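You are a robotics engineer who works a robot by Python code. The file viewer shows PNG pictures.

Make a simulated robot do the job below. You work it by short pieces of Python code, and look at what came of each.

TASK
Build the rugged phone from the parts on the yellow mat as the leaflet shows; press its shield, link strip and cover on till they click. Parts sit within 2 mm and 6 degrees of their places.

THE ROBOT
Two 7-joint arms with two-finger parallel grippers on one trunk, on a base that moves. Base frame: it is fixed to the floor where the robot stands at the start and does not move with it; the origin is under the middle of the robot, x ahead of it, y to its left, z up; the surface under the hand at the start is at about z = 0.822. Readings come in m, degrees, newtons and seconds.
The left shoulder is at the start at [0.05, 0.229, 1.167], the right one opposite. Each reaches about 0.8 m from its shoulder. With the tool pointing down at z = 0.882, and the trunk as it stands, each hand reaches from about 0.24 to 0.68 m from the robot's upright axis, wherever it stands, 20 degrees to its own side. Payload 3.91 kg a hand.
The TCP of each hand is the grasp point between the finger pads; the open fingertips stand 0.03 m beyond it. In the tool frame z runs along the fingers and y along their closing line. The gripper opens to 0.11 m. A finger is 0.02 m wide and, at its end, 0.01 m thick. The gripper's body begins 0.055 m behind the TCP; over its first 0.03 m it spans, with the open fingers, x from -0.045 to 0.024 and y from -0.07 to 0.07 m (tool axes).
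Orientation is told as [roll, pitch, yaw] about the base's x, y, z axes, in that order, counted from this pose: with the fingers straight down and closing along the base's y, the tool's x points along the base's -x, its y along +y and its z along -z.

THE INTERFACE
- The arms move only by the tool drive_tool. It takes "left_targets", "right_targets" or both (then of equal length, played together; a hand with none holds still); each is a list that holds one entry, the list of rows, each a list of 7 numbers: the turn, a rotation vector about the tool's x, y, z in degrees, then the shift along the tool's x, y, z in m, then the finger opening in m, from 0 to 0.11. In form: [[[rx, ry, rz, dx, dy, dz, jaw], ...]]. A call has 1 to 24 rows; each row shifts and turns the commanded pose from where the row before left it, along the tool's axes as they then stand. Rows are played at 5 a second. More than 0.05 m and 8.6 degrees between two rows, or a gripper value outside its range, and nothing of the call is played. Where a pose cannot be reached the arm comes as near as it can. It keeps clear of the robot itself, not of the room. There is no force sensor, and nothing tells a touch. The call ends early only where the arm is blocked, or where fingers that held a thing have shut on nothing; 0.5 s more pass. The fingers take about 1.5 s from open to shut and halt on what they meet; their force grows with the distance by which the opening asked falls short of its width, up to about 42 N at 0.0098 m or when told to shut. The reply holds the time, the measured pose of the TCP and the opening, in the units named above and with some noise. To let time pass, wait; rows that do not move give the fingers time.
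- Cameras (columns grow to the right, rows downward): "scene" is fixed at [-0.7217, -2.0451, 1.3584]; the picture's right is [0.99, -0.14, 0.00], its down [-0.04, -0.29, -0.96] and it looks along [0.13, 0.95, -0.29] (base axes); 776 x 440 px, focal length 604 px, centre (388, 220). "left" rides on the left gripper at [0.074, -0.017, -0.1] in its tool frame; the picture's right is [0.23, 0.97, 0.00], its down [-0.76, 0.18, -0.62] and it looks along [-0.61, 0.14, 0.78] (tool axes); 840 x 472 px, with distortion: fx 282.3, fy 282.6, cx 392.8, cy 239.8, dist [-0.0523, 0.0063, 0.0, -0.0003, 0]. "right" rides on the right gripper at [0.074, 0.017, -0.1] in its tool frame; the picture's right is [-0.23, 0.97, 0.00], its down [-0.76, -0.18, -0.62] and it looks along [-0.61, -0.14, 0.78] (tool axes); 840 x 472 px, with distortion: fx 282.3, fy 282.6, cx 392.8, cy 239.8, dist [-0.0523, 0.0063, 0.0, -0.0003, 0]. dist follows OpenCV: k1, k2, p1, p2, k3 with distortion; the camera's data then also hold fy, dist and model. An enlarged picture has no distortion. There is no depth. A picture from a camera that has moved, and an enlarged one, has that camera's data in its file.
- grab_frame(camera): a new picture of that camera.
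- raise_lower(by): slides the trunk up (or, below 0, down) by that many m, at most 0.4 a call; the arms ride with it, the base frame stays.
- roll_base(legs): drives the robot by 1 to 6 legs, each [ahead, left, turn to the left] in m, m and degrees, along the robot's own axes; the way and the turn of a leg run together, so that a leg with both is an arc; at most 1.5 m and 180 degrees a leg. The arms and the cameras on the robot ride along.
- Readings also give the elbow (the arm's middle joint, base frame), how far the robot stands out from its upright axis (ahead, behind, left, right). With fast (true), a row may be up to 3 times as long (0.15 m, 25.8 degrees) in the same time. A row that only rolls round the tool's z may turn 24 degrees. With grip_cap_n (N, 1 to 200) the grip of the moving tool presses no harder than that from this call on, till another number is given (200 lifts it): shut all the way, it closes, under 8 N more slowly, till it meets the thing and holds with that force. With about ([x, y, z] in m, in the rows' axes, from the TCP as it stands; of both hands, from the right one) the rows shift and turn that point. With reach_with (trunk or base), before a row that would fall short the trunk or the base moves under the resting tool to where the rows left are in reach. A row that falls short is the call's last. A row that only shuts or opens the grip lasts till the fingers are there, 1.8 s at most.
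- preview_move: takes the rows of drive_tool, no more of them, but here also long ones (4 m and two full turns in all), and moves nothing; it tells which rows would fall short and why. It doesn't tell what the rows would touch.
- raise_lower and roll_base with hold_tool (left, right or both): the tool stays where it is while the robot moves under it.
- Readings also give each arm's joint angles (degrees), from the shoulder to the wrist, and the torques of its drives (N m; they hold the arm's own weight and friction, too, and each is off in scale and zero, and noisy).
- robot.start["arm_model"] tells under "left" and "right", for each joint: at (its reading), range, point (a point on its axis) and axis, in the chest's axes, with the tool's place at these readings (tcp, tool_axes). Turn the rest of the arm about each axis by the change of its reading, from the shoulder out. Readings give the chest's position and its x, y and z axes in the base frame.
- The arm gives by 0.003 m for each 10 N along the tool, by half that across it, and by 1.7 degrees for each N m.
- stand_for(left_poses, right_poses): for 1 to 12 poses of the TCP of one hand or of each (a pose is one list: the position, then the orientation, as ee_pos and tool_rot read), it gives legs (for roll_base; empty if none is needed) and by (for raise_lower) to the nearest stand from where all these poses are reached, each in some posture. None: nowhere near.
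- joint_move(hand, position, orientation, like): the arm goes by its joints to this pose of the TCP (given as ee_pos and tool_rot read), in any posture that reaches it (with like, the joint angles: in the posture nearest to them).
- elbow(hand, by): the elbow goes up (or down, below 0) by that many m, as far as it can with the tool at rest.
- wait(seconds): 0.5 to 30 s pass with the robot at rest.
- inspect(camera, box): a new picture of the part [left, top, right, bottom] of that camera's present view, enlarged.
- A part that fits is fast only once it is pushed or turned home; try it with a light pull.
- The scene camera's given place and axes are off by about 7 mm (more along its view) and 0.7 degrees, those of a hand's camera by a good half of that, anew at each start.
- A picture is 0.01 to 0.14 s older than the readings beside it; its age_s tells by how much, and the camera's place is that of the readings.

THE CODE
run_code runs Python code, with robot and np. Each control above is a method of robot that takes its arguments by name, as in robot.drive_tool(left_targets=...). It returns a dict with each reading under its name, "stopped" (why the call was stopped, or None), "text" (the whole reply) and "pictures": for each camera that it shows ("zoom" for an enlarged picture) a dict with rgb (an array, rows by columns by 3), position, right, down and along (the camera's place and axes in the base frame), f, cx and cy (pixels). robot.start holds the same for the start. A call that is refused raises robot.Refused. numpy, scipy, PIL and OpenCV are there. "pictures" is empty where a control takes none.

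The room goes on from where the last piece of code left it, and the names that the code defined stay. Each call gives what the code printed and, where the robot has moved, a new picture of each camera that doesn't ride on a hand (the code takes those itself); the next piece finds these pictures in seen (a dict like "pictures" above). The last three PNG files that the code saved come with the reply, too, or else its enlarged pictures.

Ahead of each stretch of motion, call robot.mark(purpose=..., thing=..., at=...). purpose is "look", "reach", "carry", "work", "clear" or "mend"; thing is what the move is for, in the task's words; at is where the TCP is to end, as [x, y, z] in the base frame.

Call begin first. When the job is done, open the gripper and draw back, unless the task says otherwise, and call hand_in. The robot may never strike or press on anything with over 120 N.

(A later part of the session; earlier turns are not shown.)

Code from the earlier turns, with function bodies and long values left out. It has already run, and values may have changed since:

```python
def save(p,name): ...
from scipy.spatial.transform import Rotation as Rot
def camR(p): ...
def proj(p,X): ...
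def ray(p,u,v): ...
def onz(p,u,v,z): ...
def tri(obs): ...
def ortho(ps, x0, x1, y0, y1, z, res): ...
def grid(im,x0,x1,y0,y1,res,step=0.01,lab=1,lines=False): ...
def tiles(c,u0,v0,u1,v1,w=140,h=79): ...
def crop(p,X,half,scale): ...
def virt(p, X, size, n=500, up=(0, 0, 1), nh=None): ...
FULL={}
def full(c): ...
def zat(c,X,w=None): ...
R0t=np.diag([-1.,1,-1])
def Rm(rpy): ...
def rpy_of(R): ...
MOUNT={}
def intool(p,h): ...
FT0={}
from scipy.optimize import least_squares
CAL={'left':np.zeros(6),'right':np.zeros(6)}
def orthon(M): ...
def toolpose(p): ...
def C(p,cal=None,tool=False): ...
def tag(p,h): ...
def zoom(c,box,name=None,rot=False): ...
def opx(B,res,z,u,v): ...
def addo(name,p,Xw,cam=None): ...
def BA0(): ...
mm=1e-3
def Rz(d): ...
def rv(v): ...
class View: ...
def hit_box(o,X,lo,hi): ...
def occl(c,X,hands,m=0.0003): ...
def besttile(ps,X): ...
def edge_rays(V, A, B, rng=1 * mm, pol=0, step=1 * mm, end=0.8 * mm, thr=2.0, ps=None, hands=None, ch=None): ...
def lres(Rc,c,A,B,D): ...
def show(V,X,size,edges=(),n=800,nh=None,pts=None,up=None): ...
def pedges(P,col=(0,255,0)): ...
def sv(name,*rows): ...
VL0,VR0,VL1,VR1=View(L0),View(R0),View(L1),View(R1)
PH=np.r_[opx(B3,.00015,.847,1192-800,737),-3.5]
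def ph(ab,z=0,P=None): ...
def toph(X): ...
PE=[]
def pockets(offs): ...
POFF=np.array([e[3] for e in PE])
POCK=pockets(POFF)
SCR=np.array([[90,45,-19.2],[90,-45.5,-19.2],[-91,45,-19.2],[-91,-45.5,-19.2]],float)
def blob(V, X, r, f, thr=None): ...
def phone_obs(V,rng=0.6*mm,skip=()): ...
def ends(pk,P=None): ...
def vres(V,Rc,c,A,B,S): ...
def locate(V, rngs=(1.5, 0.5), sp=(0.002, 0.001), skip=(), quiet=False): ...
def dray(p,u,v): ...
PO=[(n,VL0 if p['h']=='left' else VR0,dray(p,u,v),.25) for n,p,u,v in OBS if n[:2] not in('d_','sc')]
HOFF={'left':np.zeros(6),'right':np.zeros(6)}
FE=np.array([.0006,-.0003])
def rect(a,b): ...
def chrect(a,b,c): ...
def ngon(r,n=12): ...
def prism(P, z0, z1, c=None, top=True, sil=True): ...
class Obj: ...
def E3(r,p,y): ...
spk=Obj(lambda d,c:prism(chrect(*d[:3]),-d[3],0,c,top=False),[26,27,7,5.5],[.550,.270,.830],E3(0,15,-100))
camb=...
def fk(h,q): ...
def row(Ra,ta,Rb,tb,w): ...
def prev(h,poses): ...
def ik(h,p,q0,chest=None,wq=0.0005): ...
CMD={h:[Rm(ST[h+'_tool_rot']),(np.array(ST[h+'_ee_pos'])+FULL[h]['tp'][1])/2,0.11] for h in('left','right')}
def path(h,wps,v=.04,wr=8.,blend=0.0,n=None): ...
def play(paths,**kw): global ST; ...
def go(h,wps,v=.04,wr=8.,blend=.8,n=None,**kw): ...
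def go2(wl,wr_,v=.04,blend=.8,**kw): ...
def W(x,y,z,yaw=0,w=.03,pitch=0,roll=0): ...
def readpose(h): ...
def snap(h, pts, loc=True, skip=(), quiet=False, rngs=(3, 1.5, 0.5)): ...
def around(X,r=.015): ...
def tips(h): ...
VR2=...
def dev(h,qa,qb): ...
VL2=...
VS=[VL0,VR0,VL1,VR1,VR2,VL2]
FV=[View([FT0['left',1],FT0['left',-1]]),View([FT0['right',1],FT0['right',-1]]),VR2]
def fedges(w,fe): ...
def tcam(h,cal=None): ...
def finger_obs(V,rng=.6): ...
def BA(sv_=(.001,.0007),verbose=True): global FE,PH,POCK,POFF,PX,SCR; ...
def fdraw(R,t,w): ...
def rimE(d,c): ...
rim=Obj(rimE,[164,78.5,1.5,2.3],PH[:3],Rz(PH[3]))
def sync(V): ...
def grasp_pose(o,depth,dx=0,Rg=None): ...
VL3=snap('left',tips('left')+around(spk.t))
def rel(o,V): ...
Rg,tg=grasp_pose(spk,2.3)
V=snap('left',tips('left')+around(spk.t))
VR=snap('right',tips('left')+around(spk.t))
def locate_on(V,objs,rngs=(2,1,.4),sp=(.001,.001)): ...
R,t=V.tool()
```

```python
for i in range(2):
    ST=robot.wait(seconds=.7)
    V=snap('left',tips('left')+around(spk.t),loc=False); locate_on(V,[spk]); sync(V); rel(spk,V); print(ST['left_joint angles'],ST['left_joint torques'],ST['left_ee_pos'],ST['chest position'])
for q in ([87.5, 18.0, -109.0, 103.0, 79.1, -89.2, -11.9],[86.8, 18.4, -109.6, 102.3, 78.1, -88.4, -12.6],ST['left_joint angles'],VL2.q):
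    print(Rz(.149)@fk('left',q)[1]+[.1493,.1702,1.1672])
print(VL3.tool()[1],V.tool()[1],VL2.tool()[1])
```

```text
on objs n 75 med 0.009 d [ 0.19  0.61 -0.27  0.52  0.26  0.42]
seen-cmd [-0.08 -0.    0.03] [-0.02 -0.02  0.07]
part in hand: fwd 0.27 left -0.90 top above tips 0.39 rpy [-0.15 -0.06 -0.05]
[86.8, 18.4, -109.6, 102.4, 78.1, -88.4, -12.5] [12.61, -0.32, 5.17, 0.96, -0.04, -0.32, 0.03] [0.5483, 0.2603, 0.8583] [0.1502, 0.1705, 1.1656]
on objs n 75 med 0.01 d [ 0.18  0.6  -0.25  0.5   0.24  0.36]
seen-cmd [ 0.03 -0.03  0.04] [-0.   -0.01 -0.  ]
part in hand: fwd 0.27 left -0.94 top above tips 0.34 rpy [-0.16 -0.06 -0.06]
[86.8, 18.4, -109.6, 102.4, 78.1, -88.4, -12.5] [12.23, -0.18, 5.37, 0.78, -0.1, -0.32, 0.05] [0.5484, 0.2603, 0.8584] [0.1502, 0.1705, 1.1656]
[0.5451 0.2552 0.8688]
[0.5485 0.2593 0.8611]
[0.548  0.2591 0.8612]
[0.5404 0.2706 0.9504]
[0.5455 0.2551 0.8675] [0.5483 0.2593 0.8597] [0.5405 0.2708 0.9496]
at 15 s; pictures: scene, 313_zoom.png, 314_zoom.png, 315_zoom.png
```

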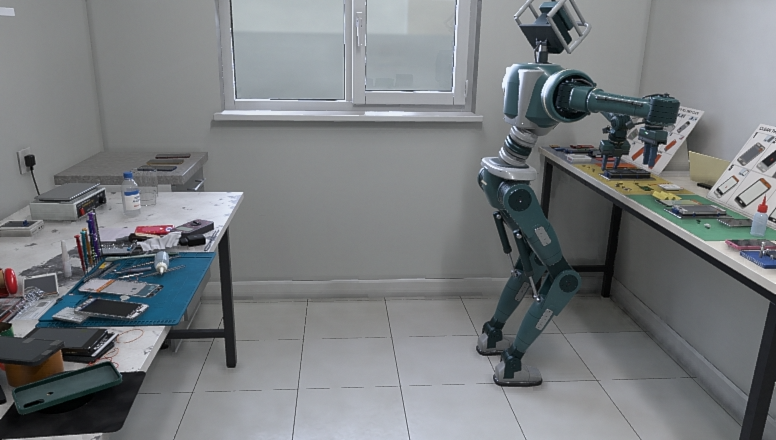

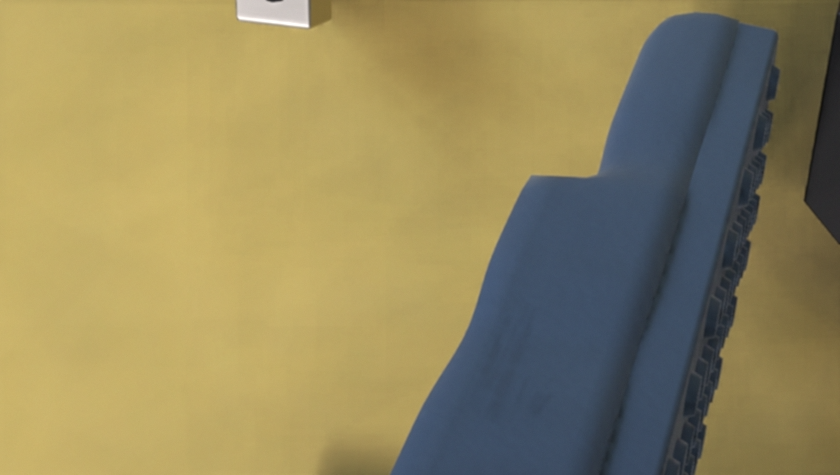

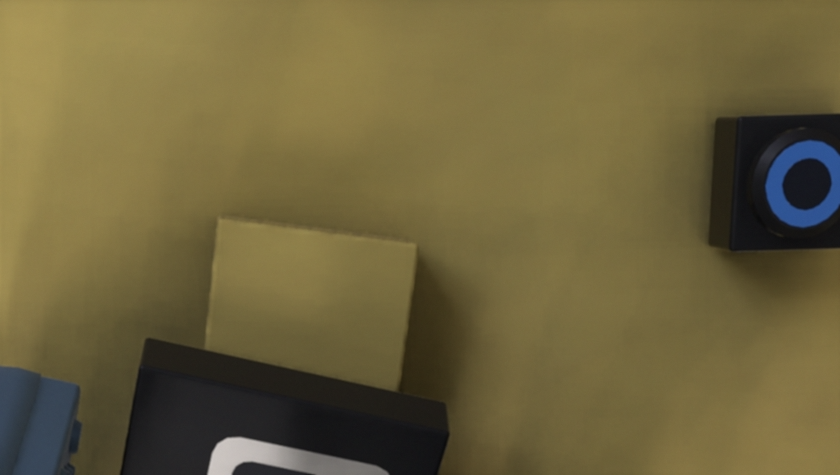

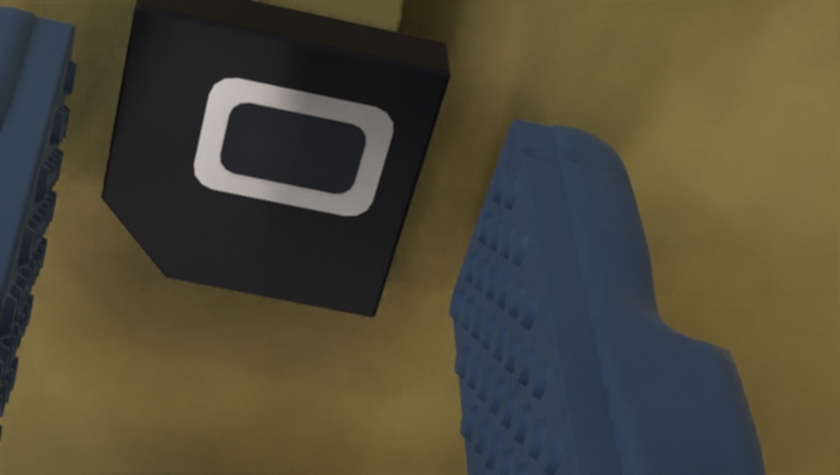

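```python
ERR={'left':np.array([-.16,-.9,.12])*mm,'right':np.zeros(3)}; LOG=[]
def sync(V):
    R,t=V.tool(); h=V.h; e=t-CMD[h][1]; ERR[h]=ERR[h]+e
    print('seen-cmd',np.round(e*1000,2),np.round(Rot.from_matrix(R@CMD[h][0].T).as_rotvec(degrees=True),2),'sum',np.round(ERR[h]*1000,2),'seen-fk',np.round((t-fkw(h))*1000,2)); CMD[h][0],CMD[h][1]=R,t
    LOG.append((h,R,t,ERR[h],ST[h+'_joint angles'],ST[h+'_joint torques']))
def fkw(h): return Rz(.149)@fk(h,ST[h+'_joint angles'])[1]+[.1493,.1702,1.1672+.116-ST['trunk travel left (down, up)'][1]]
go('left',[(Rg,tg,.036)],n=2)
V=snap('left',tips('left')+around(spk.t),loc=False); locate_on(V,[spk]); sync(V); rel(spk,V)
R,t=V.tool(); sv('a.png',[show(V,spk.t,.06,fdraw(R,t,V.w)+spk.draw(V),500)])
```

```text
left t 16.0 cmd [547.5 259.8 857.7] [ -0.2  18.2 -98.8] read-cmd [-0.2  1.   0.4] [-0.6, 18.2, -99.1] w 0.0363 q [86.5, 18.5, -109.6, 101.9, 78.4, -88.4, -13.1] tq [12.16, -0.65, 5.23, 0.66, -0.11, -0.25, 0.05] trunk 0.116
on objs n 75 med 0.011 d [ 0.21  0.64  0.19  1.07  0.26 -0.26]
seen-cmd [ 0.98  0.66 -0.18] [ 0.05  0.27 -0.05] sum [ 0.82 -0.24 -0.06] seen-fk [ 0.26  0.01 -1.51]
part in hand: fwd 0.70 left -0.75 top above tips 2.72 rpy [ 0.25 -0.    0.14]
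at 16 s; pictures: scene, a.png
```

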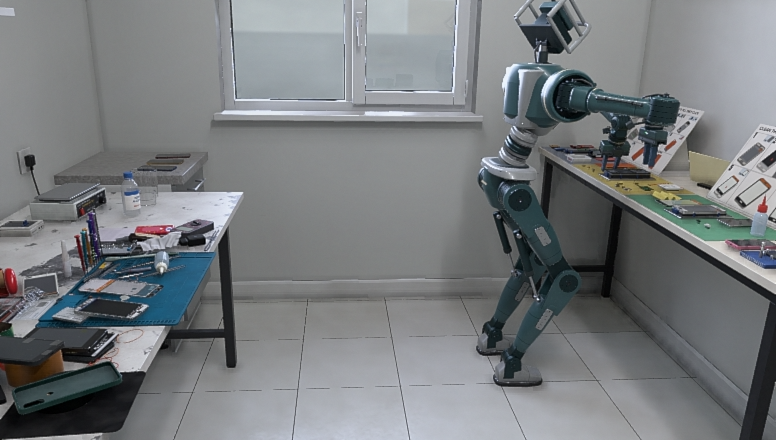

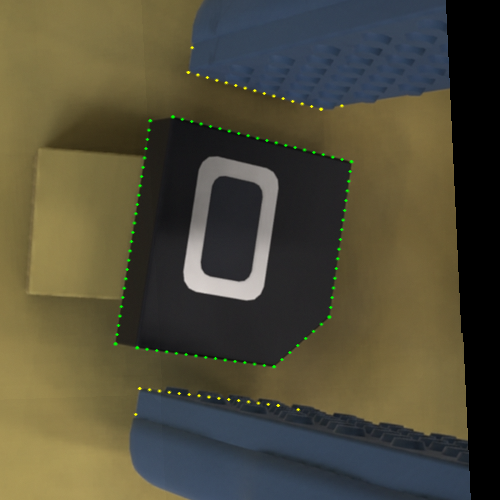

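```python
def jaw(h,w,**kw): play({h:[(CMD[h][0],CMD[h][1],w)]},**kw)
jaw('left',0,grip_cap_n=5)
V=snap('left',tips('left')+around(spk.t)); VR=snap('right',tips('left')+around(spk.t))
spk.fit([V],(1.5,.6,.3),sr=(.05,.05,.05)); sync(V); GR=rel(spk,V)
R,t=V.tool(); sv('a.png',[show(U,spk.t,.06,fdraw(R,t,V.w)+spk.draw(U),600) for U in(V,VR)])
```

```text
left t 17.6 cmd [548.4 260.5 857.6] [ -0.5  18.2 -98.9] read-cmd [-1.2  0.3  0.4] [-0.7, 18.3, -99.1] w 0.0268 q [86.5, 18.5, -109.6, 101.9, 78.4, -88.4, -13.1] tq [12.49, -0.1, 5.36, 0.62, -0.04, -0.34, -0.01] trunk 0.116
left n 0 1 med 0.003 d [ 0.05 -0.05  0.29  0.38  0.62  0.03]
right n 217 2 med 0.02 d [ 0.9  -0.13  0.83 -0.55  0.39  0.18]
t [548.59 268.56 831.5 ] rpy [ -0.26  17.57 -99.04] dims [25.8  26.86  7.08  5.79] n 60 med 0.009 sd [0.42 0.4  0.14] [0.04 0.05 0.25]
seen-cmd [-0.82  0.37  0.18] [-0.   -0.02  0.01] sum [-0.    0.13  0.12] seen-fk [-0.55  0.38 -1.33]
part in hand: fwd 0.85 left -0.01 top above tips 2.64 rpy [ 0.28 -0.66 -0.15]
at 18 s; pictures: scene, a.png
```

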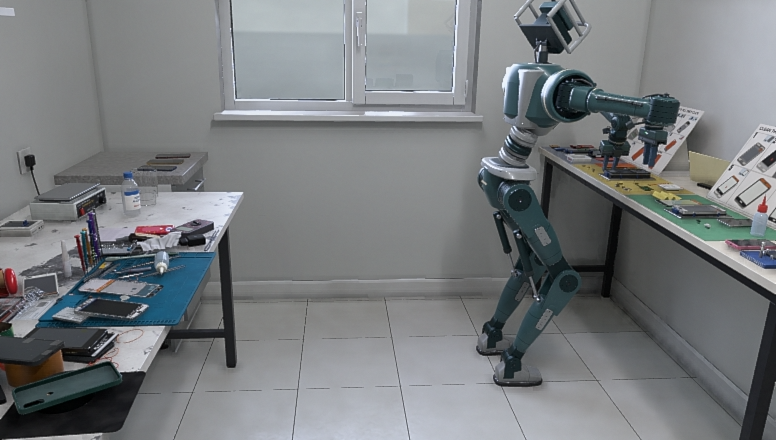

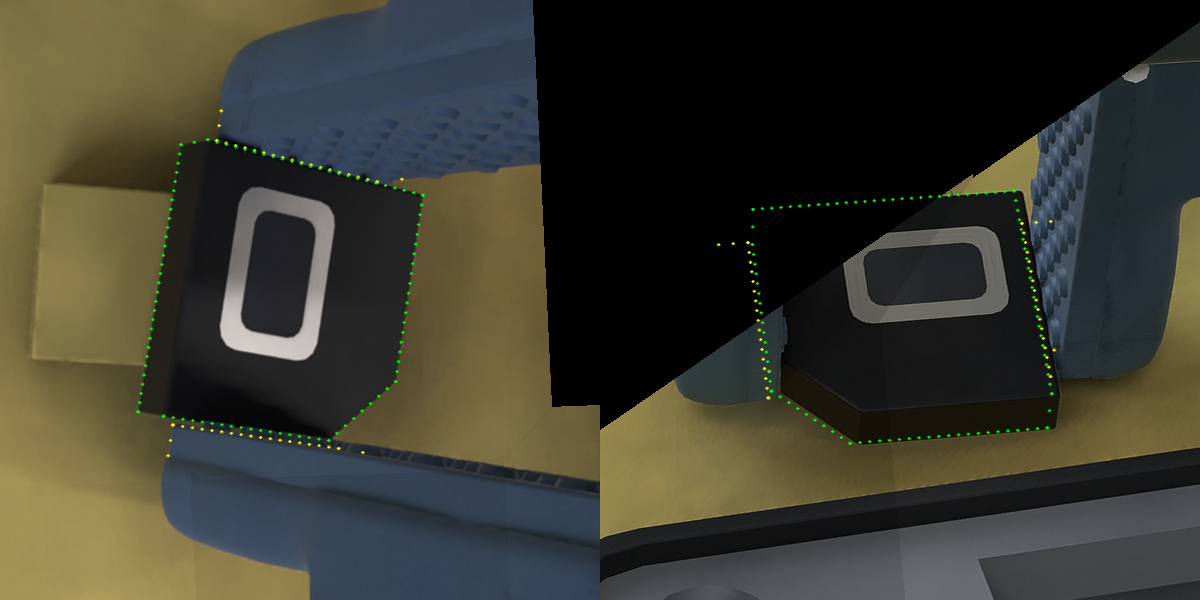

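```python
CMD['left'][1]=CMD['left'][1]+np.array([.82,-.37,-.18])*mm; ERR['left']=ERR['left']+np.array([.82,-.37,-.18])*mm; LOG.pop()
FKO={'left':np.array([.26,0,-1.4])*mm,'right':VR.tool()[1]-fkw('right')}; print(FKO)
def fkR(h): return Rz(.149)@orthon(fk(h,ST[h+'_joint angles'])[0])
def snap(h,pts,loc=True,skip=(),quiet=False,rngs=(2,1,.4)):
    full(h); p=tag(FULL[h],h); q=C(p); X=[np.array(x,float) for x in pts]
    if loc: X+=[ph([a,b]) for a in np.linspace(-80,80,17) for b in np.linspace(-38,38,8)]+[ph(s[:2],s[2]) for s in SCR]
    X=[x for x in X if (x-q['position'])@q['along']>.02]
    uv=proj(q,np.array(X)); uv=uv[(uv[:,0]>-10)&(uv[:,0]<850)&(uv[:,1]>-10)&(uv[:,1]<482)]
    cells={(int(np.clip((u+a)//117,0,6)),int(np.clip((v+b)//60,0,7))) for u,v in uv for a in(-8,8) for b in(-8,8)}
    tl=[]
    for i,j in sorted(cells):
        u=int(np.clip(i*117-11,0,700)) if i<6 else 700; v=int(np.clip(j*60-9,0,393)); tl.append(zoom(h,[u,v,u+140,v+79]))
    V=View(tl); V.full=p; V.cmd=[np.copy(x) for x in CMD[h]]; V.q=ST[h+'_joint angles']
    tc=p['position']-V.R@np.array([.074,-.017 if h=='left' else .017,-.1])
    V.t=.12*tc+.12*np.array(ST[h+'_ee_pos'])+.76*(fkw(h)+FKO[h]); V.d=np.r_[HOFF[h][:3],0,0,0]; o='left' if h=='right' else 'right'
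    V.others=[(readpose(o)[0],fkw(o)+FKO[o],ST[o+'_width'])]; V.pe=[]; V.sc=[]
    if loc: locate(V,rngs,sp=(.0015,.0007),skip=skip,quiet=quiet)
    return V
def pc(k): P=POCK[k]; return (P.max(0)+P.min(0))/2
def hold_at(GR,ab,z,Rp=None,w=0):
    # tool pose that puts the held part's origin at phone coords ab,z
    Rp=Rz(PH[3])@(np.eye(3) if Rp is None else Rp); R=Rp@GR[0].T
    return R,ph(ab,z)-R@GR[1],w
def inhand(o,V,GR): R,t=V.tool(); o.R=R@GR[0]; o.t=t+R@GR[1]
def off(o,ab):
    p=toph(o.t); print('part vs place: da %.2f db %.2f  z %.2f'%(p[0]-ab[0],p[1]-ab[1],p[2]),'rpy',np.round(Rot.from_matrix(Rz(PH[3]).T@o.R).as_euler('xyz',degrees=True),2))
GR=(R0t.T.copy(),GR[1])
T=hold_at(GR,pc('spk'),5.8+4)
robot.mark(purpose='carry',thing='speaker',at=[float(x) for x in T[1]-[0,0,.005]])
R,t,_=CMD['left']
go('left',[(Rm([0,16,-98]),t+[0,0,.02],0,.02),(Rm([0,8,-75]),t+[0,-.005,.048],0),(T[0],T[1]+[0,0,.018],0),T+(.008,)])
V=snap('left',tips('left'),skip=['spk']); VR=snap('right',tips('left'),skip=['spk'])
inhand(spk,V,GR); spk.fit([V,VR],(.8,.4),sr=(.02,.02,.02),st=(.001,)*3,thr=1.5); sync(V); rel(spk,V); off(spk,pc('spk'))
def pdraw(k): return pedges(ph(POCK[k]),(255,80,80))
R,t=V.tool(); sv('a.png',[show(U,spk.t,.06,fdraw(R,t,V.w)+spk.draw(U)+pdraw('spk'),800) for U in(V,VR)])
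```

```text
{'left': array([ 0.0003,  0.    , -0.0014]), 'right': array([ 0.0001,  0.0006, -0.0018])}
left t 21.9 cmd [516.1 159.2 884. ] [ 0.   0.  -3.5] read-cmd [-0.8  1.3  0.5] [0.0, -0.2, -3.7] w 0.0268 q [82.2, 14.2, -99.1, 103.9, 79.8, -81.2, 87.2] tq [12.01, -0.84, 5.92, 1.48, -0.02, 0.09, 0.1] trunk 0.116
left n 14 2 med 0.011 d [ 0.37  0.11  0.1  -0.04  0.26  2.05]
right n 80 2 med 0.018 d [ 0.71  0.36  1.12 -0.02  0.35  2.3 ]
t [516.47 160.46 857.58] rpy [ 0.6  -0.66 -3.69] dims [25.8  26.86  7.08  5.79] n 80 med 0.021 sd [0.3  0.25 0.12] [0.03 0.03 0.06]
seen-cmd [-0.18  1.5   0.52] [-0.13 -0.03 -0.17] sum [0.63 1.26 0.46] seen-fk [ 0.01 -0.03  1.15]
part in hand: fwd 0.57 left -0.12 top above tips 3.02 rpy [ 0.73 -0.63 -0.01]
part vs place: da -0.54 db 1.30  z 10.70 rpy [ 0.6  -0.66 -0.18]
at 22 s; pictures: scene, a.png
```

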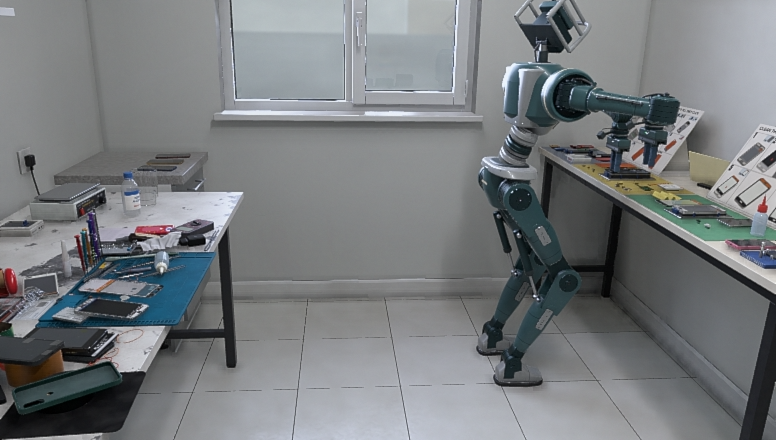

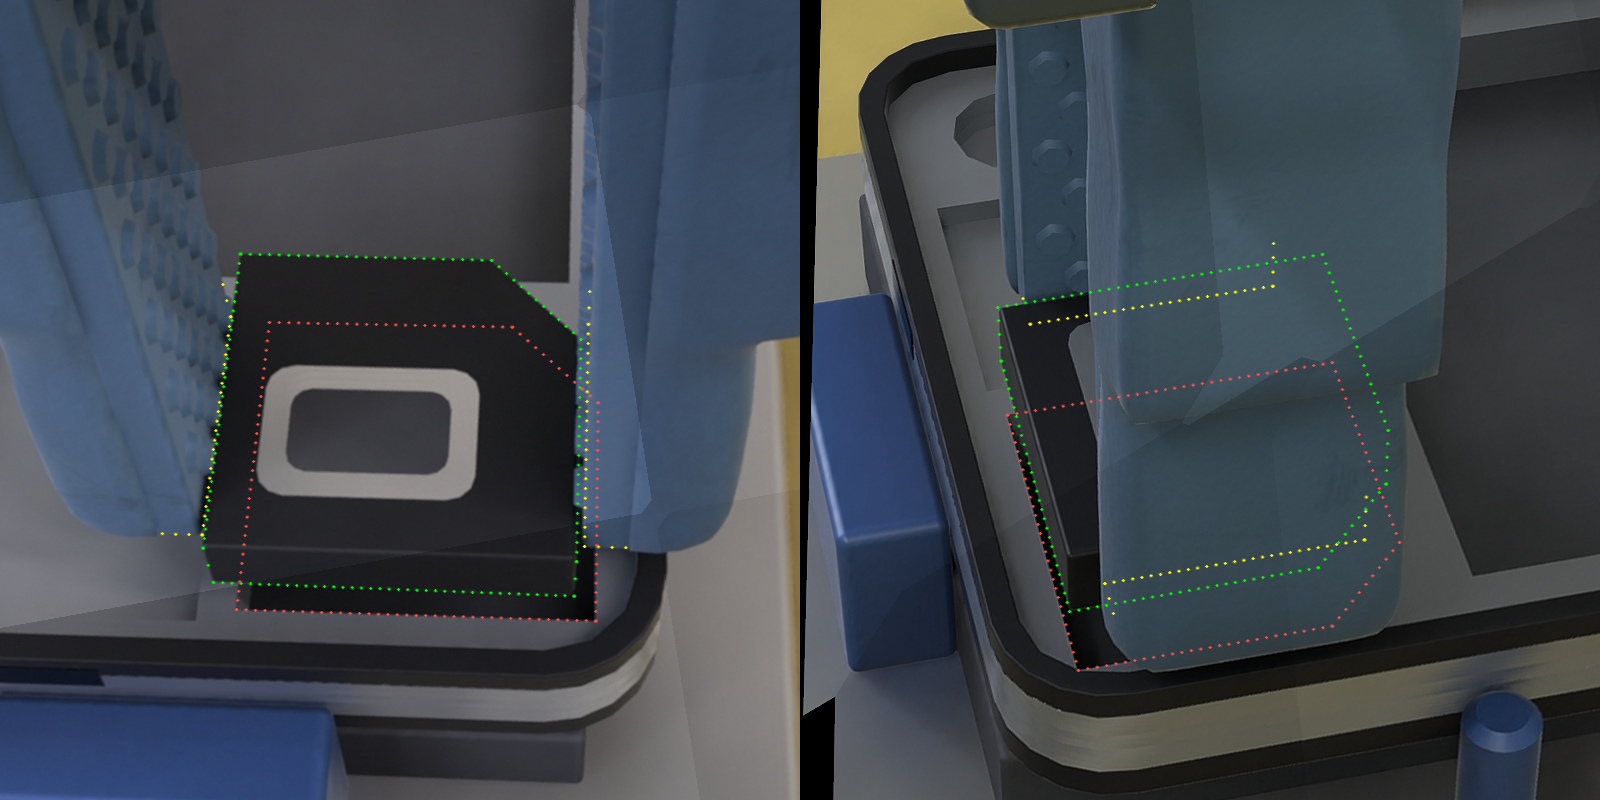

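```python
OTH={'left':'right','right':'left'}
def look(h,skip=(),extra=(),quiet=False):
    o=OTH[h]
    VO=snap(o,tips(h)+list(extra),skip=skip,quiet=True,rngs=(3,1.5,.4))
    if len(VO.pe)>10 or len(VO.sc)>1:
        d=VO.tool()[1]-fkw(o)-FKO[o]; FKO[o]=FKO[o]+d; FKO[h]=FKO[h]+[0,0,d[2]]
    V=snap(h,tips(h)+list(extra),skip=skip,quiet=quiet)
    if len(V.pe)>10 and len(V.sc)>0 or len(V.pe)>40: FKO[h]=.5*FKO[h]+.5*(V.tool()[1]-fkw(h))
    VO.others=[V.tool()+(V.w,)]
    return V,VO
def check(h,o,k,ab=None,size=.06,thr=1.5,sr=.01,st=.0005,n=700,draw=None):
    global V,VO,GR
    V,VO=look(h,[k],around(ph(pc(k) if ab is None else ab),size/3))
    inhand(o,V,GR); o.fit([V,VO],(.6,.3),sr=(sr,)*3,st=(st,)*3,thr=thr); sync(V); GR=rel(o,V); off(o,pc(k) if ab is None else ab)
    R,t=V.tool(); print('tips over deck %.2f'%toph(t+R[:,2]*.03)[2])
    sv('a.png',[show(U,o.t,size,fdraw(R,t,V.w)+o.draw(U)+(draw if draw is not None else pdraw(k)),n) for U in(V,VO)])
GR=rel(spk,V); GR=(R0t.T.copy(),GR[1])
go('left',[hold_at(GR,pc('spk'),5.8+3),hold_at(GR,pc('spk'),5.8+1)],n=6,blend=0)
check('left',spk,'spk')
```

```text
part in hand: fwd 0.57 left -0.12 top above tips 3.02 rpy [ 0.73 -0.63 -0.01]
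left t 23.2 cmd [516.4 159.3 880.7] [ 0.   0.  -3.5] read-cmd [-0.1 -0.9  1.2] [0.0, -0.2, -3.7] w 0.0268 q [81.9, 13.8, -99.2, 103.3, 79.6, -81.0, 87.1] tq [12.35, -0.79, 6.21, 1.06, 0.01, 0.0, 0.02] trunk 0.116
left n 14 2 med 0.021 d [-0.21 -0.06  0.43  0.19  0.41 -0.7 ]
t [517.44 158.76 854.66] rpy [ 0.15 -0.61 -3.84] dims [25.8  26.86  7.08  5.79] n 82 med 0.019 sd [0.27 0.23 0.12] [0.03 0.03 0.05]
seen-cmd [ 0.51 -0.41  0.91] [-0.05 -0.04 -0.13] sum [1.15 0.84 1.37] seen-fk [0.27 0.3  0.64]
part in hand: fwd 0.54 left -0.05 top above tips 3.09 rpy [ 0.2  -0.57 -0.19]
part vs place: da 0.53 db -0.33  z 7.78 rpy [ 0.15 -0.61 -0.33]
tips over deck 4.68
at 23 s; pictures: scene, a.png
```

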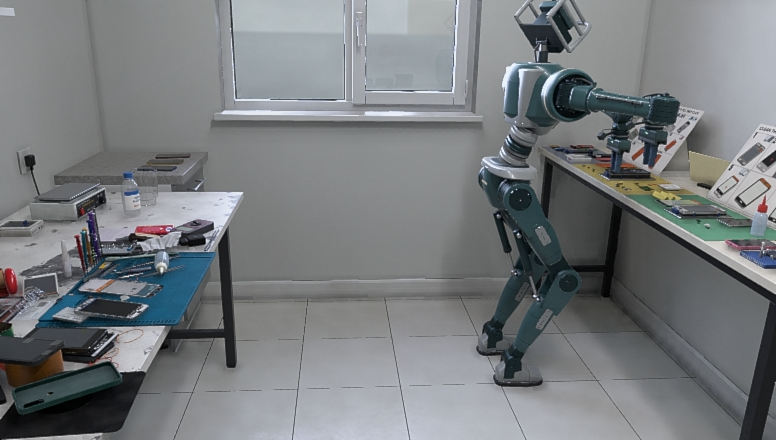

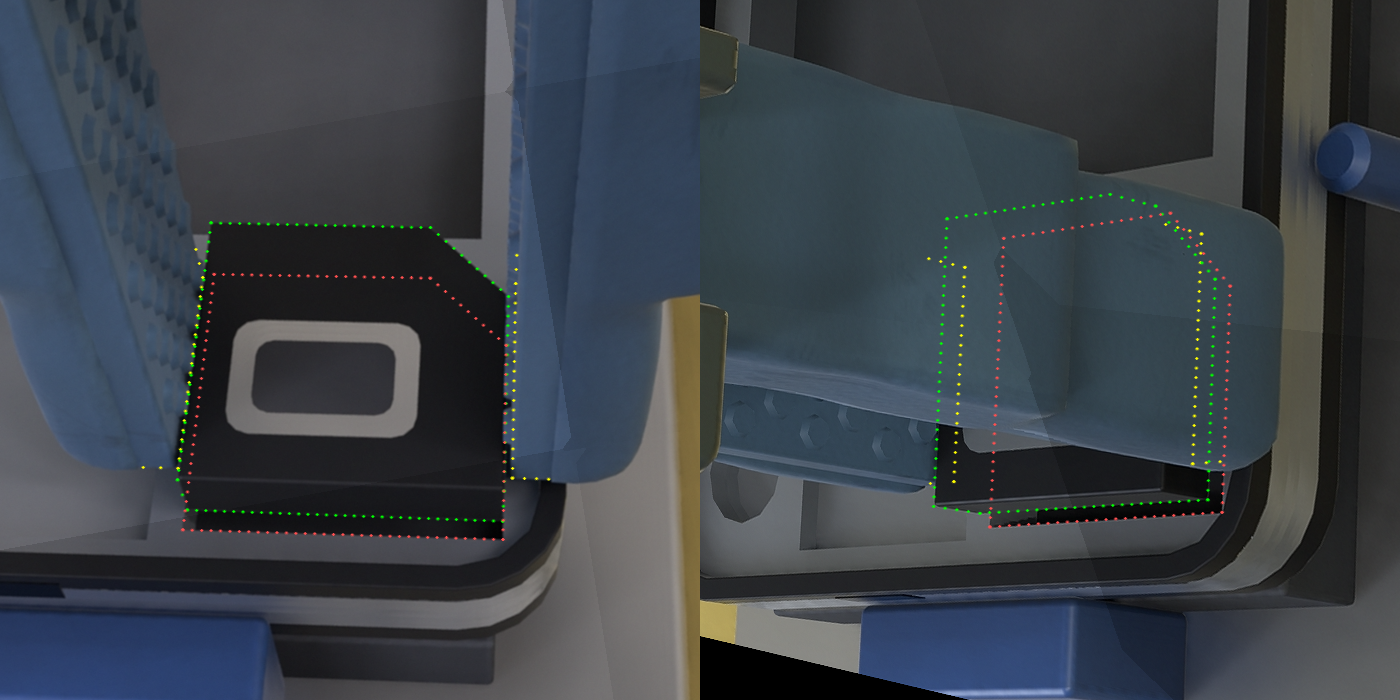

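```python
go('left',[hold_at(GR,pc('spk'),5.8+.4)],n=4,blend=0)
check('left',spk,'spk')
```

```text
left t 24.3 cmd [516.7 159.3 880. ] [-0.2  0.6 -3.3] read-cmd [-0.3  0.8 -0.8] [-0.1, 0.4, -3.4] w 0.0268 q [81.6, 13.9, -99.2, 102.9, 79.9, -81.0, 86.8] tq [11.94, -0.86, 5.46, 1.07, -0.04, 0.06, 0.07] trunk 0.116
left n 14 2 med 0.017 d [ 0.   -0.01 -0.17  0.2   0.29 -0.2 ]
t [517.66 159.77 852.78] rpy [ 0.5  -0.24 -3.4 ] dims [25.8  26.86  7.08  5.79] n 80 med 0.02 sd [0.29 0.24 0.13] [0.03 0.03 0.06]
seen-cmd [ 0.64  0.62 -0.25] [ 0.19 -0.15  0.  ] sum [1.79 1.46 1.11] seen-fk [0.5  0.3  0.89]
part in hand: fwd 0.56 left -0.11 top above tips 3.04 rpy [ 0.5  -0.67 -0.08]
part vs place: da 0.68 db 0.69  z 5.90 rpy [ 0.5  -0.24  0.12]
tips over deck 2.86
at 24 s; pictures: scene, a.png
```

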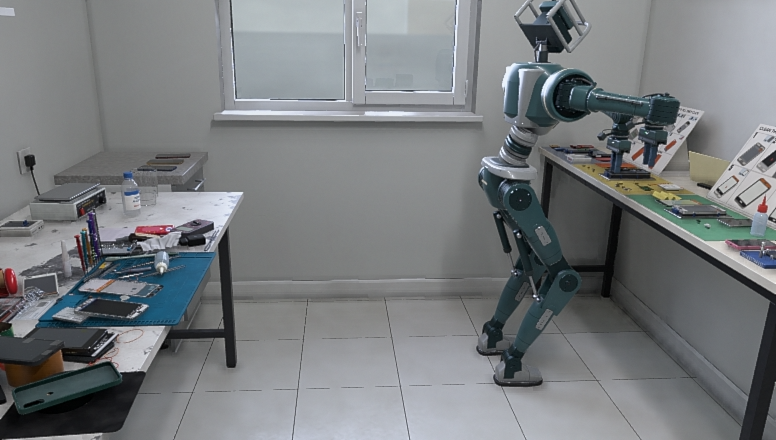

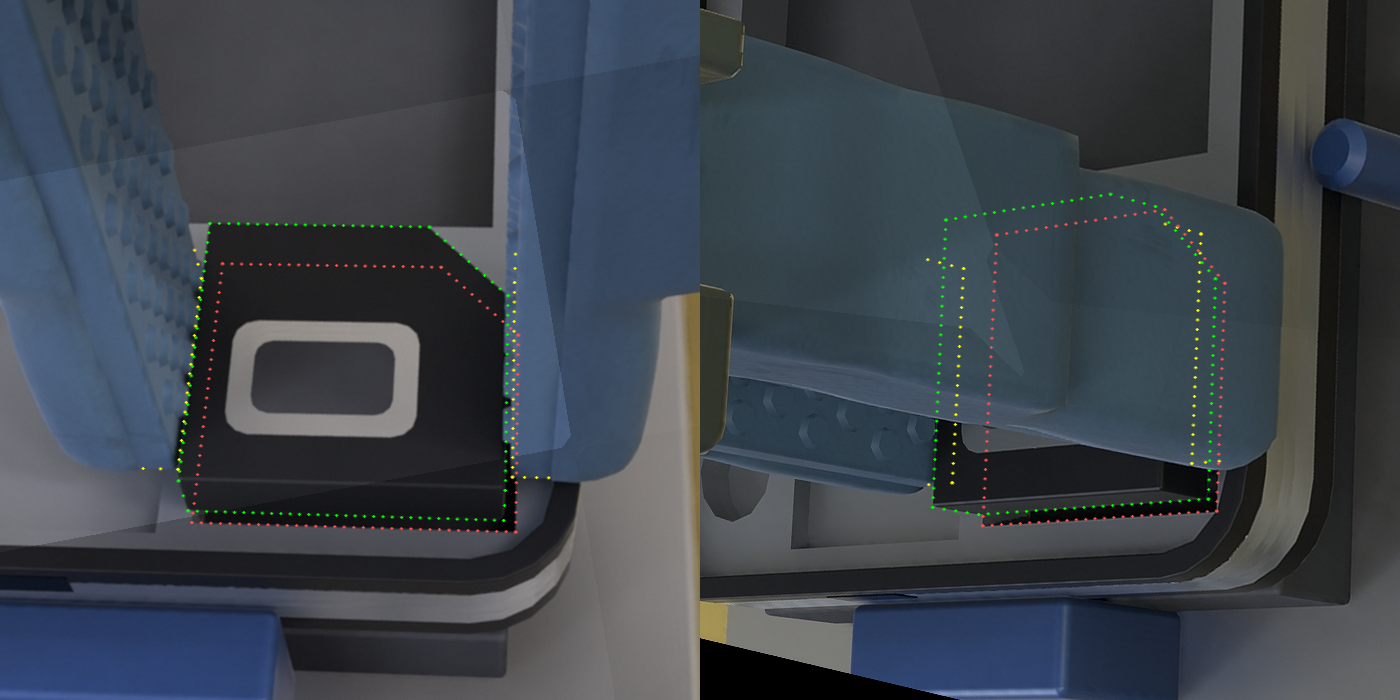

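```python
def nudge(h,da,db,dz,n=3,w=None,**kw):
    R,t,w0=CMD[h]; go(h,[(R,t+Rz(PH[3])@np.array([da,db,dz])*mm,w0 if w is None else w)],n=n,blend=0,**kw)
nudge('left',-.68,-.69,0)
check('left',spk,'spk',n=500)
```

```text
left t 25.2 cmd [516.6 159.3 879.7] [-0.   0.4 -3.3] read-cmd [-2.1 -0.3  1. ] [-0.2, 0.3, -3.4] w 0.0268 q [81.6, 13.8, -99.2, 103.2, 79.6, -81.0, 87.3] tq [11.04, -0.49, 4.98, 1.77, 0.12, 0.08, 0.09] trunk 0.116
left n 18 2 med 0.023 d [-0.62 -0.37 -0.71  0.02  0.13 -0.78]
t [516.27 158.88 853.07] rpy [ 0.38 -0.01 -3.33] dims [25.8  26.86  7.08  5.79] n 81 med 0.022 sd [0.29 0.26 0.12] [0.03 0.04 0.07]
seen-cmd [-0.75 -0.21  0.17] [-0.16 -0.19  0.05] sum [1.04 1.25 1.29] seen-fk [0.17 0.38 0.74]
part in hand: fwd 0.54 left -0.06 top above tips 3.16 rpy [ 0.53 -0.25 -0.06]
part vs place: da -0.65 db -0.28  z 6.19 rpy [ 0.38 -0.01  0.19]
tips over deck 3.03
at 25 s; pictures: scene, a.png
```

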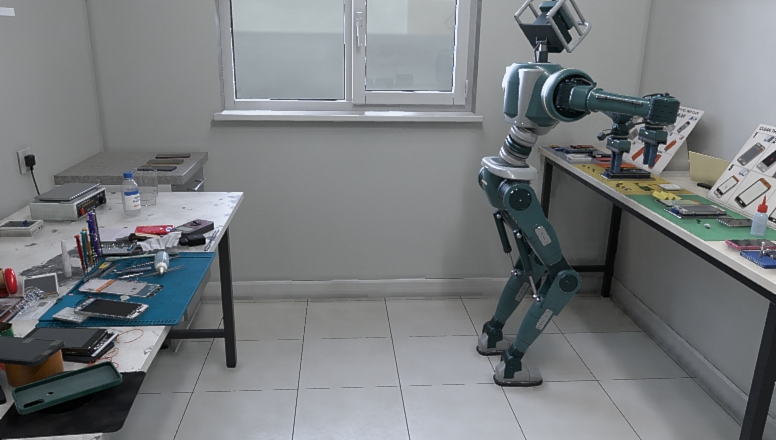

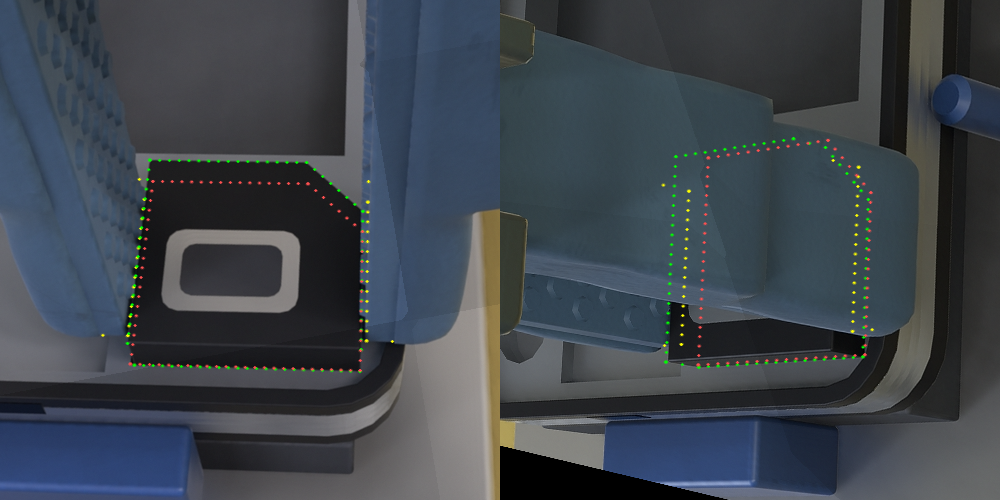

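```python
nudge('left',.36,.12,-.7,n=4)
check('left',spk,'spk',n=700,size=.045)
```

```text
left t 26.1 cmd [516.2 159.1 879.2] [-0.1  0.2 -3.3] read-cmd [-1.8 -0.1  1.4] [-0.2, 0.3, -3.4] w 0.0268 q [81.5, 13.9, -99.2, 103.3, 79.6, -80.9, 87.3] tq [10.83, -0.69, 4.8, 1.28, 0.38, -0.12, -0.02] trunk 0.116
left n 18 2 med 0.025 d [-1.   -0.48 -0.33  0.47 -0.04 -0.01]
t [516.16 158.91 853.04] rpy [ 0.37  0.26 -3.25] dims [25.8  26.86  7.08  5.79] n 82 med 0.022 sd [0.29 0.25 0.12] [0.03 0.04 0.07]
seen-cmd [-0.52 -0.06  0.68] [-0.05  0.01  0.05] sum [0.52 1.19 1.97] seen-fk [0.67 0.23 1.24]
part in hand: fwd 0.59 left -0.05 top above tips 3.14 rpy [ 0.57  0.02 -0.03]
part vs place: da -0.76 db -0.27  z 6.15 rpy [0.37 0.26 0.26]
tips over deck 3.01
at 26 s; pictures: scene, a.png
```

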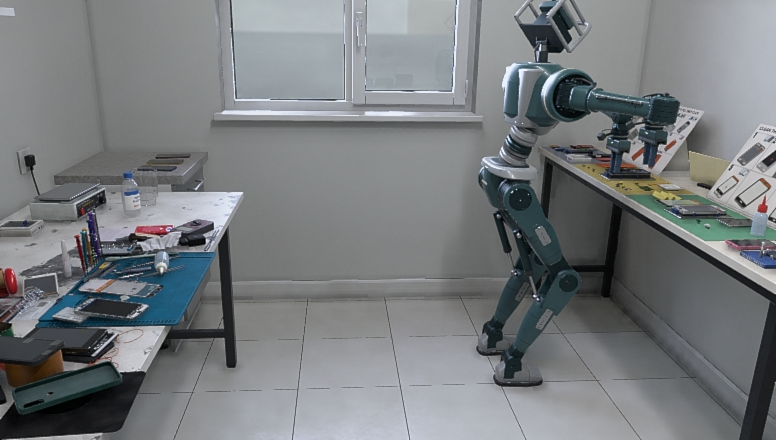

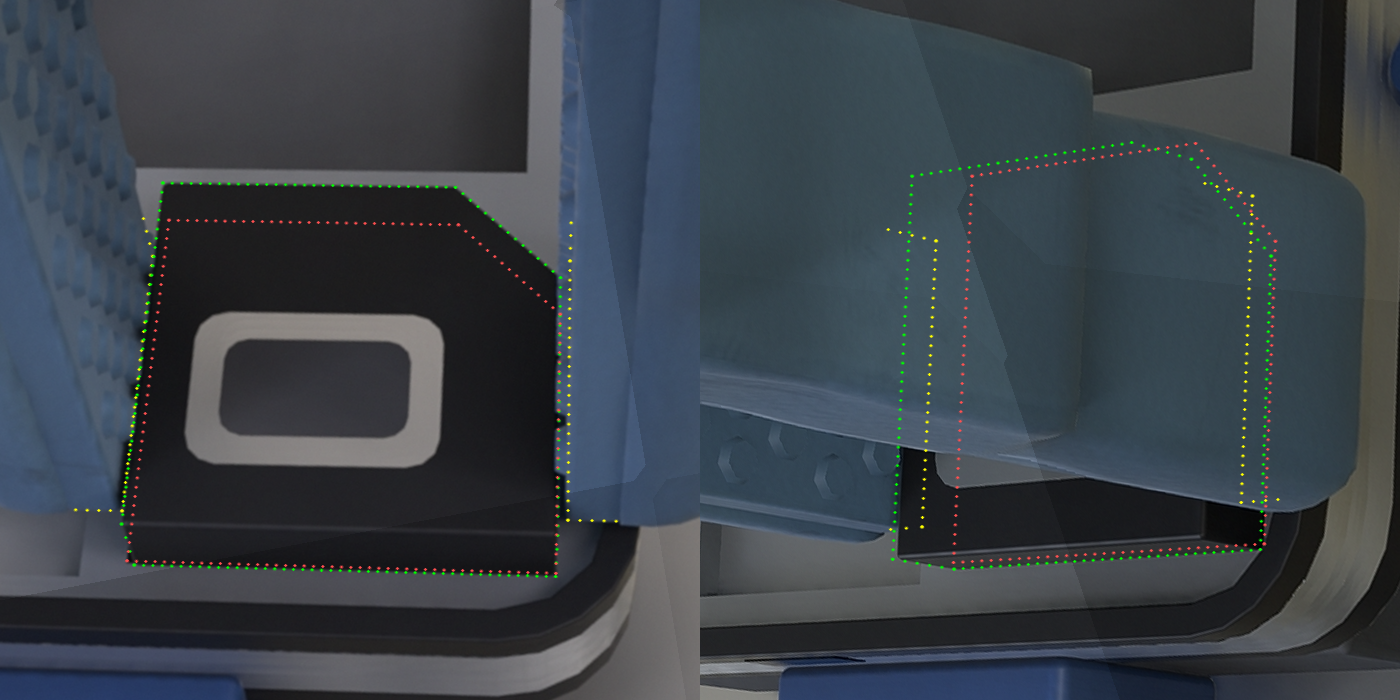

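```python
nudge('left',.55,.15,0,n=4)
check('left',spk,'spk',n=700,size=.045)
```

```text
left t 27.2 cmd [516.2 159.2 879.9] [-0.2  0.2 -3.2] read-cmd [-1.7 -0.2  0.8] [0.0, 0.5, -3.2] w 0.0268 q [81.5, 13.8, -99.1, 103.0, 79.9, -81.0, 87.2] tq [11.01, 0.28, 5.48, 0.46, -0.08, 0.12, 0.07] trunk 0.116
left n 18 2 med 0.029 d [-0.76 -0.39 -0.66  0.07  0.39 -0.41]
t [516.14 158.86 853.04] rpy [ 0.42  0.52 -3.14] dims [25.8  26.86  7.08  5.79] n 81 med 0.019 sd [0.29 0.25 0.12] [0.03 0.03 0.07]
seen-cmd [-0.46 -0.2  -0.01] [0.07 0.22 0.13] sum [0.05 0.99 1.96] seen-fk [0.27 0.53 0.89]
part in hand: fwd 0.58 left -0.05 top above tips 3.16 rpy [ 0.56  0.05 -0.06]
part vs place: da -0.78 db -0.31  z 6.16 rpy [0.42 0.52 0.37]
tips over deck 3.00
at 27 s; pictures: scene, a.png
```

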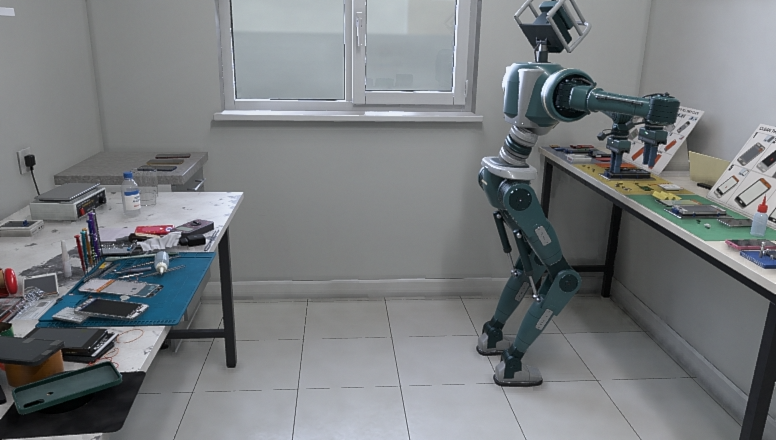

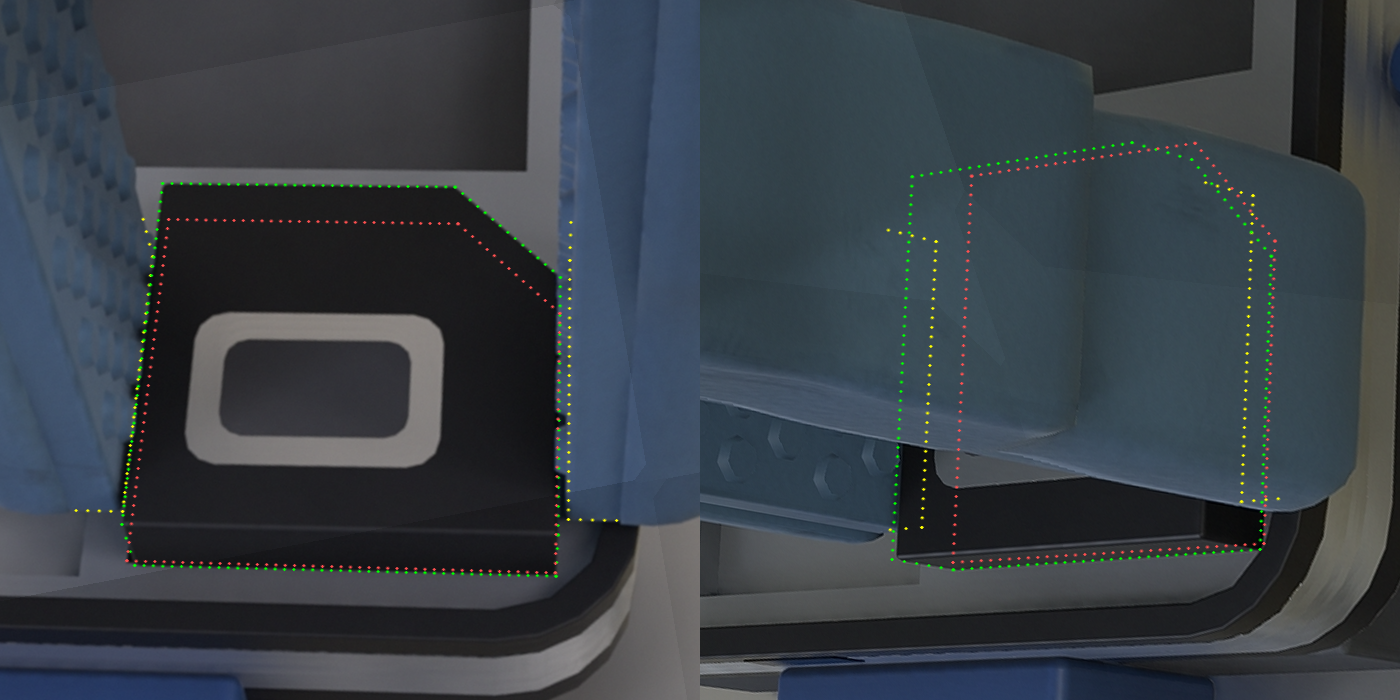

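```python
nudge('left',0,0,.8,n=3)
check('left',spk,'spk',n=700,size=.045)
```

```text
left t 28.1 cmd [515.8 159.  880.7] [-0.1  0.5 -3.1] read-cmd [-1.3 -0.4  0. ] [-0.2, 0.6, -3.1] w 0.0268 q [81.5, 13.7, -99.1, 102.9, 79.9, -81.1, 87.4] tq [11.28, -1.23, 5.07, 0.59, -0.09, 0.31, 0.06] trunk 0.116
left n 18 2 med 0.024 d [-6.73 -0.06  0.03 -0.05  0.32 -0.3 ]
t [516.15 158.81 853.11] rpy [ 0.11  0.66 -2.99] dims [25.8  26.86  7.08  5.79] n 81 med 0.018 sd [0.29 0.26 0.12] [0.03 0.04 0.07]
seen-cmd [ 0.07  0.05 -0.83] [-0.26  0.04  0.19] sum [0.12 1.05 1.12] seen-fk [0.19 0.77 0.89]
part in hand: fwd 0.53 left -0.04 top above tips 3.26 rpy [ 0.52  0.18 -0.09]
part vs place: da -0.77 db -0.36  z 6.22 rpy [0.11 0.66 0.53]
tips over deck 2.97
at 28 s; pictures: scene, a.png
```

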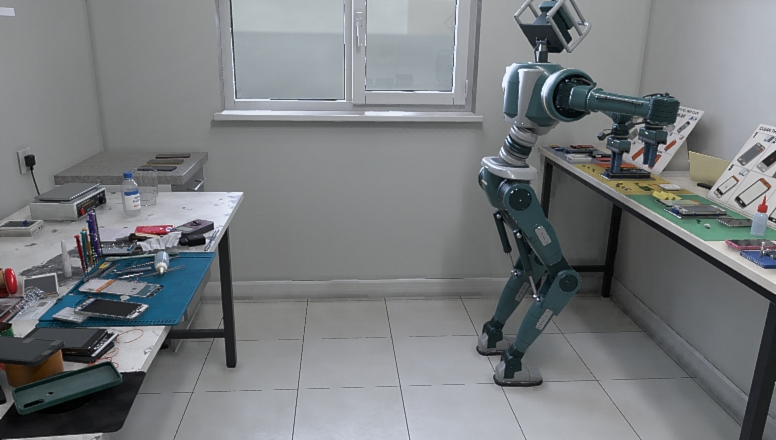

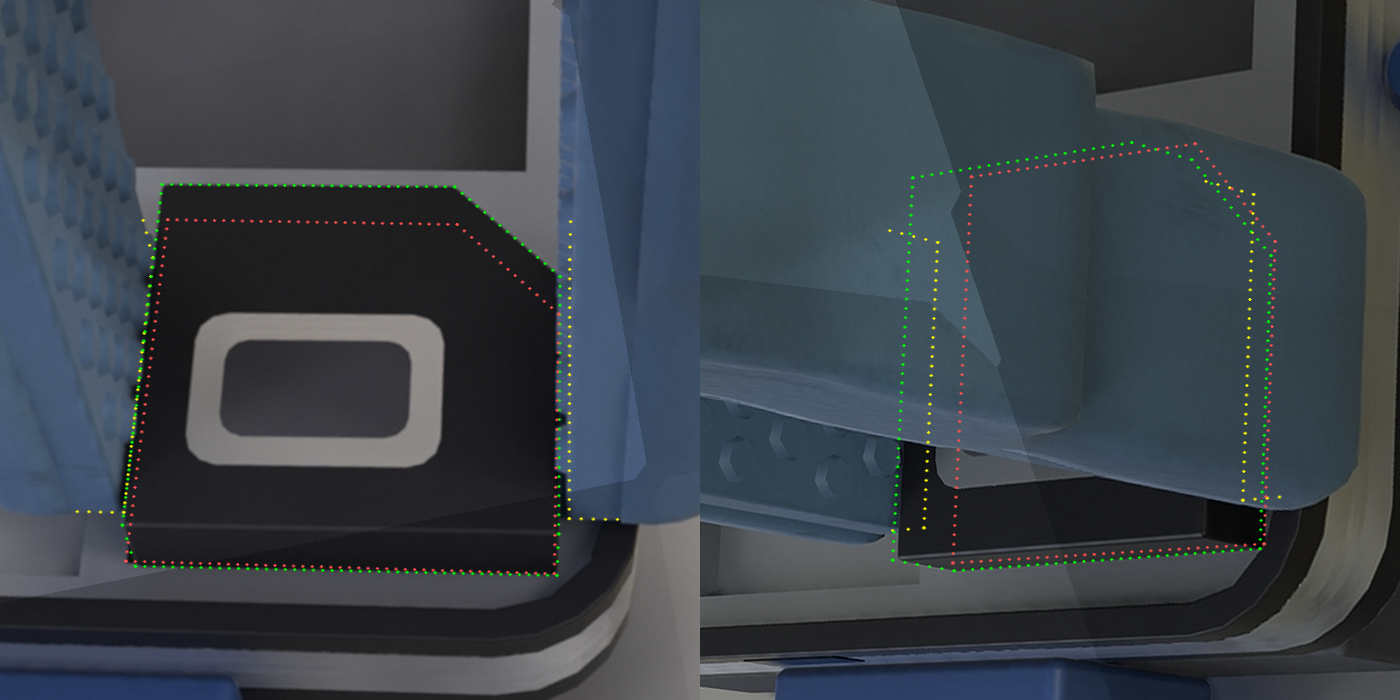

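```python
print(VO.tool()[1],rpy_of(VO.tool()[0]),ST['right_joint angles'],ST['chest position'],ST['chest axes'])
nudge('left',.1,.4,1.4,n=4)
check('left',spk,'spk',n=600,size=.045)
print(VO.tool()[1],rpy_of(VO.tool()[0]),ST['right_joint angles'],ST['chest position'],ST['chest axes'])
```

```text
[ 0.5311 -0.0403  0.95  ] [0.095  0.299  0.1931] [84.3, 56.4, -89.2, 121.4, -94.5, 88.3, -114.9] [0.1481, 0.1718, 1.1684] [[1.0, 0.0026, 0.0003], [-0.0026, 1.0, -0.0002], [-0.0003, 0.0002, 1.0]]
left t 28.9 cmd [516.  159.4 881.2] [-0.4  0.5 -2.9] read-cmd [-1.7 -0.8 -0.4] [-0.2, 0.5, -3.1] w 0.0268 q [81.5, 13.8, -99.1, 103.0, 79.8, -81.1, 87.5] tq [11.96, -1.23, 5.79, 0.93, -0.1, 0.05, 0.04] trunk 0.116
left n 18 2 med 0.019 d [-7.46  0.04  0.23 -0.3  -0.18 -0.05]
t [515.96 158.8  853.26] rpy [ 0.01  0.66 -3.  ] dims [25.8  26.86  7.08  5.79] n 79 med 0.017 sd [0.29 0.26 0.12] [0.03 0.04 0.07]
seen-cmd [-0.35 -0.36 -1.22] [-0.08 -0.03  0.02] sum [-0.22  0.69 -0.1 ] seen-fk [-0.21  0.28  1.04]
part in hand: fwd 0.56 left -0.04 top above tips 3.23 rpy [ 0.49  0.21 -0.12]
part vs place: da -0.95 db -0.38  z 6.38 rpy [0.01 0.66 0.52]
tips over deck 3.15
[ 0.5313 -0.0406  0.95  ] [0.1077 0.2932 0.2071] [84.3, 56.4, -89.2, 121.4, -94.5, 88.3, -114.9] [0.1484, 0.1716, 1.1684] [[1.0, 0.0026, 0.0], [-0.0026, 1.0, 0.0], [0.0, 0.0, 1.0]]
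at 29 s; pictures: scene, a.png
```

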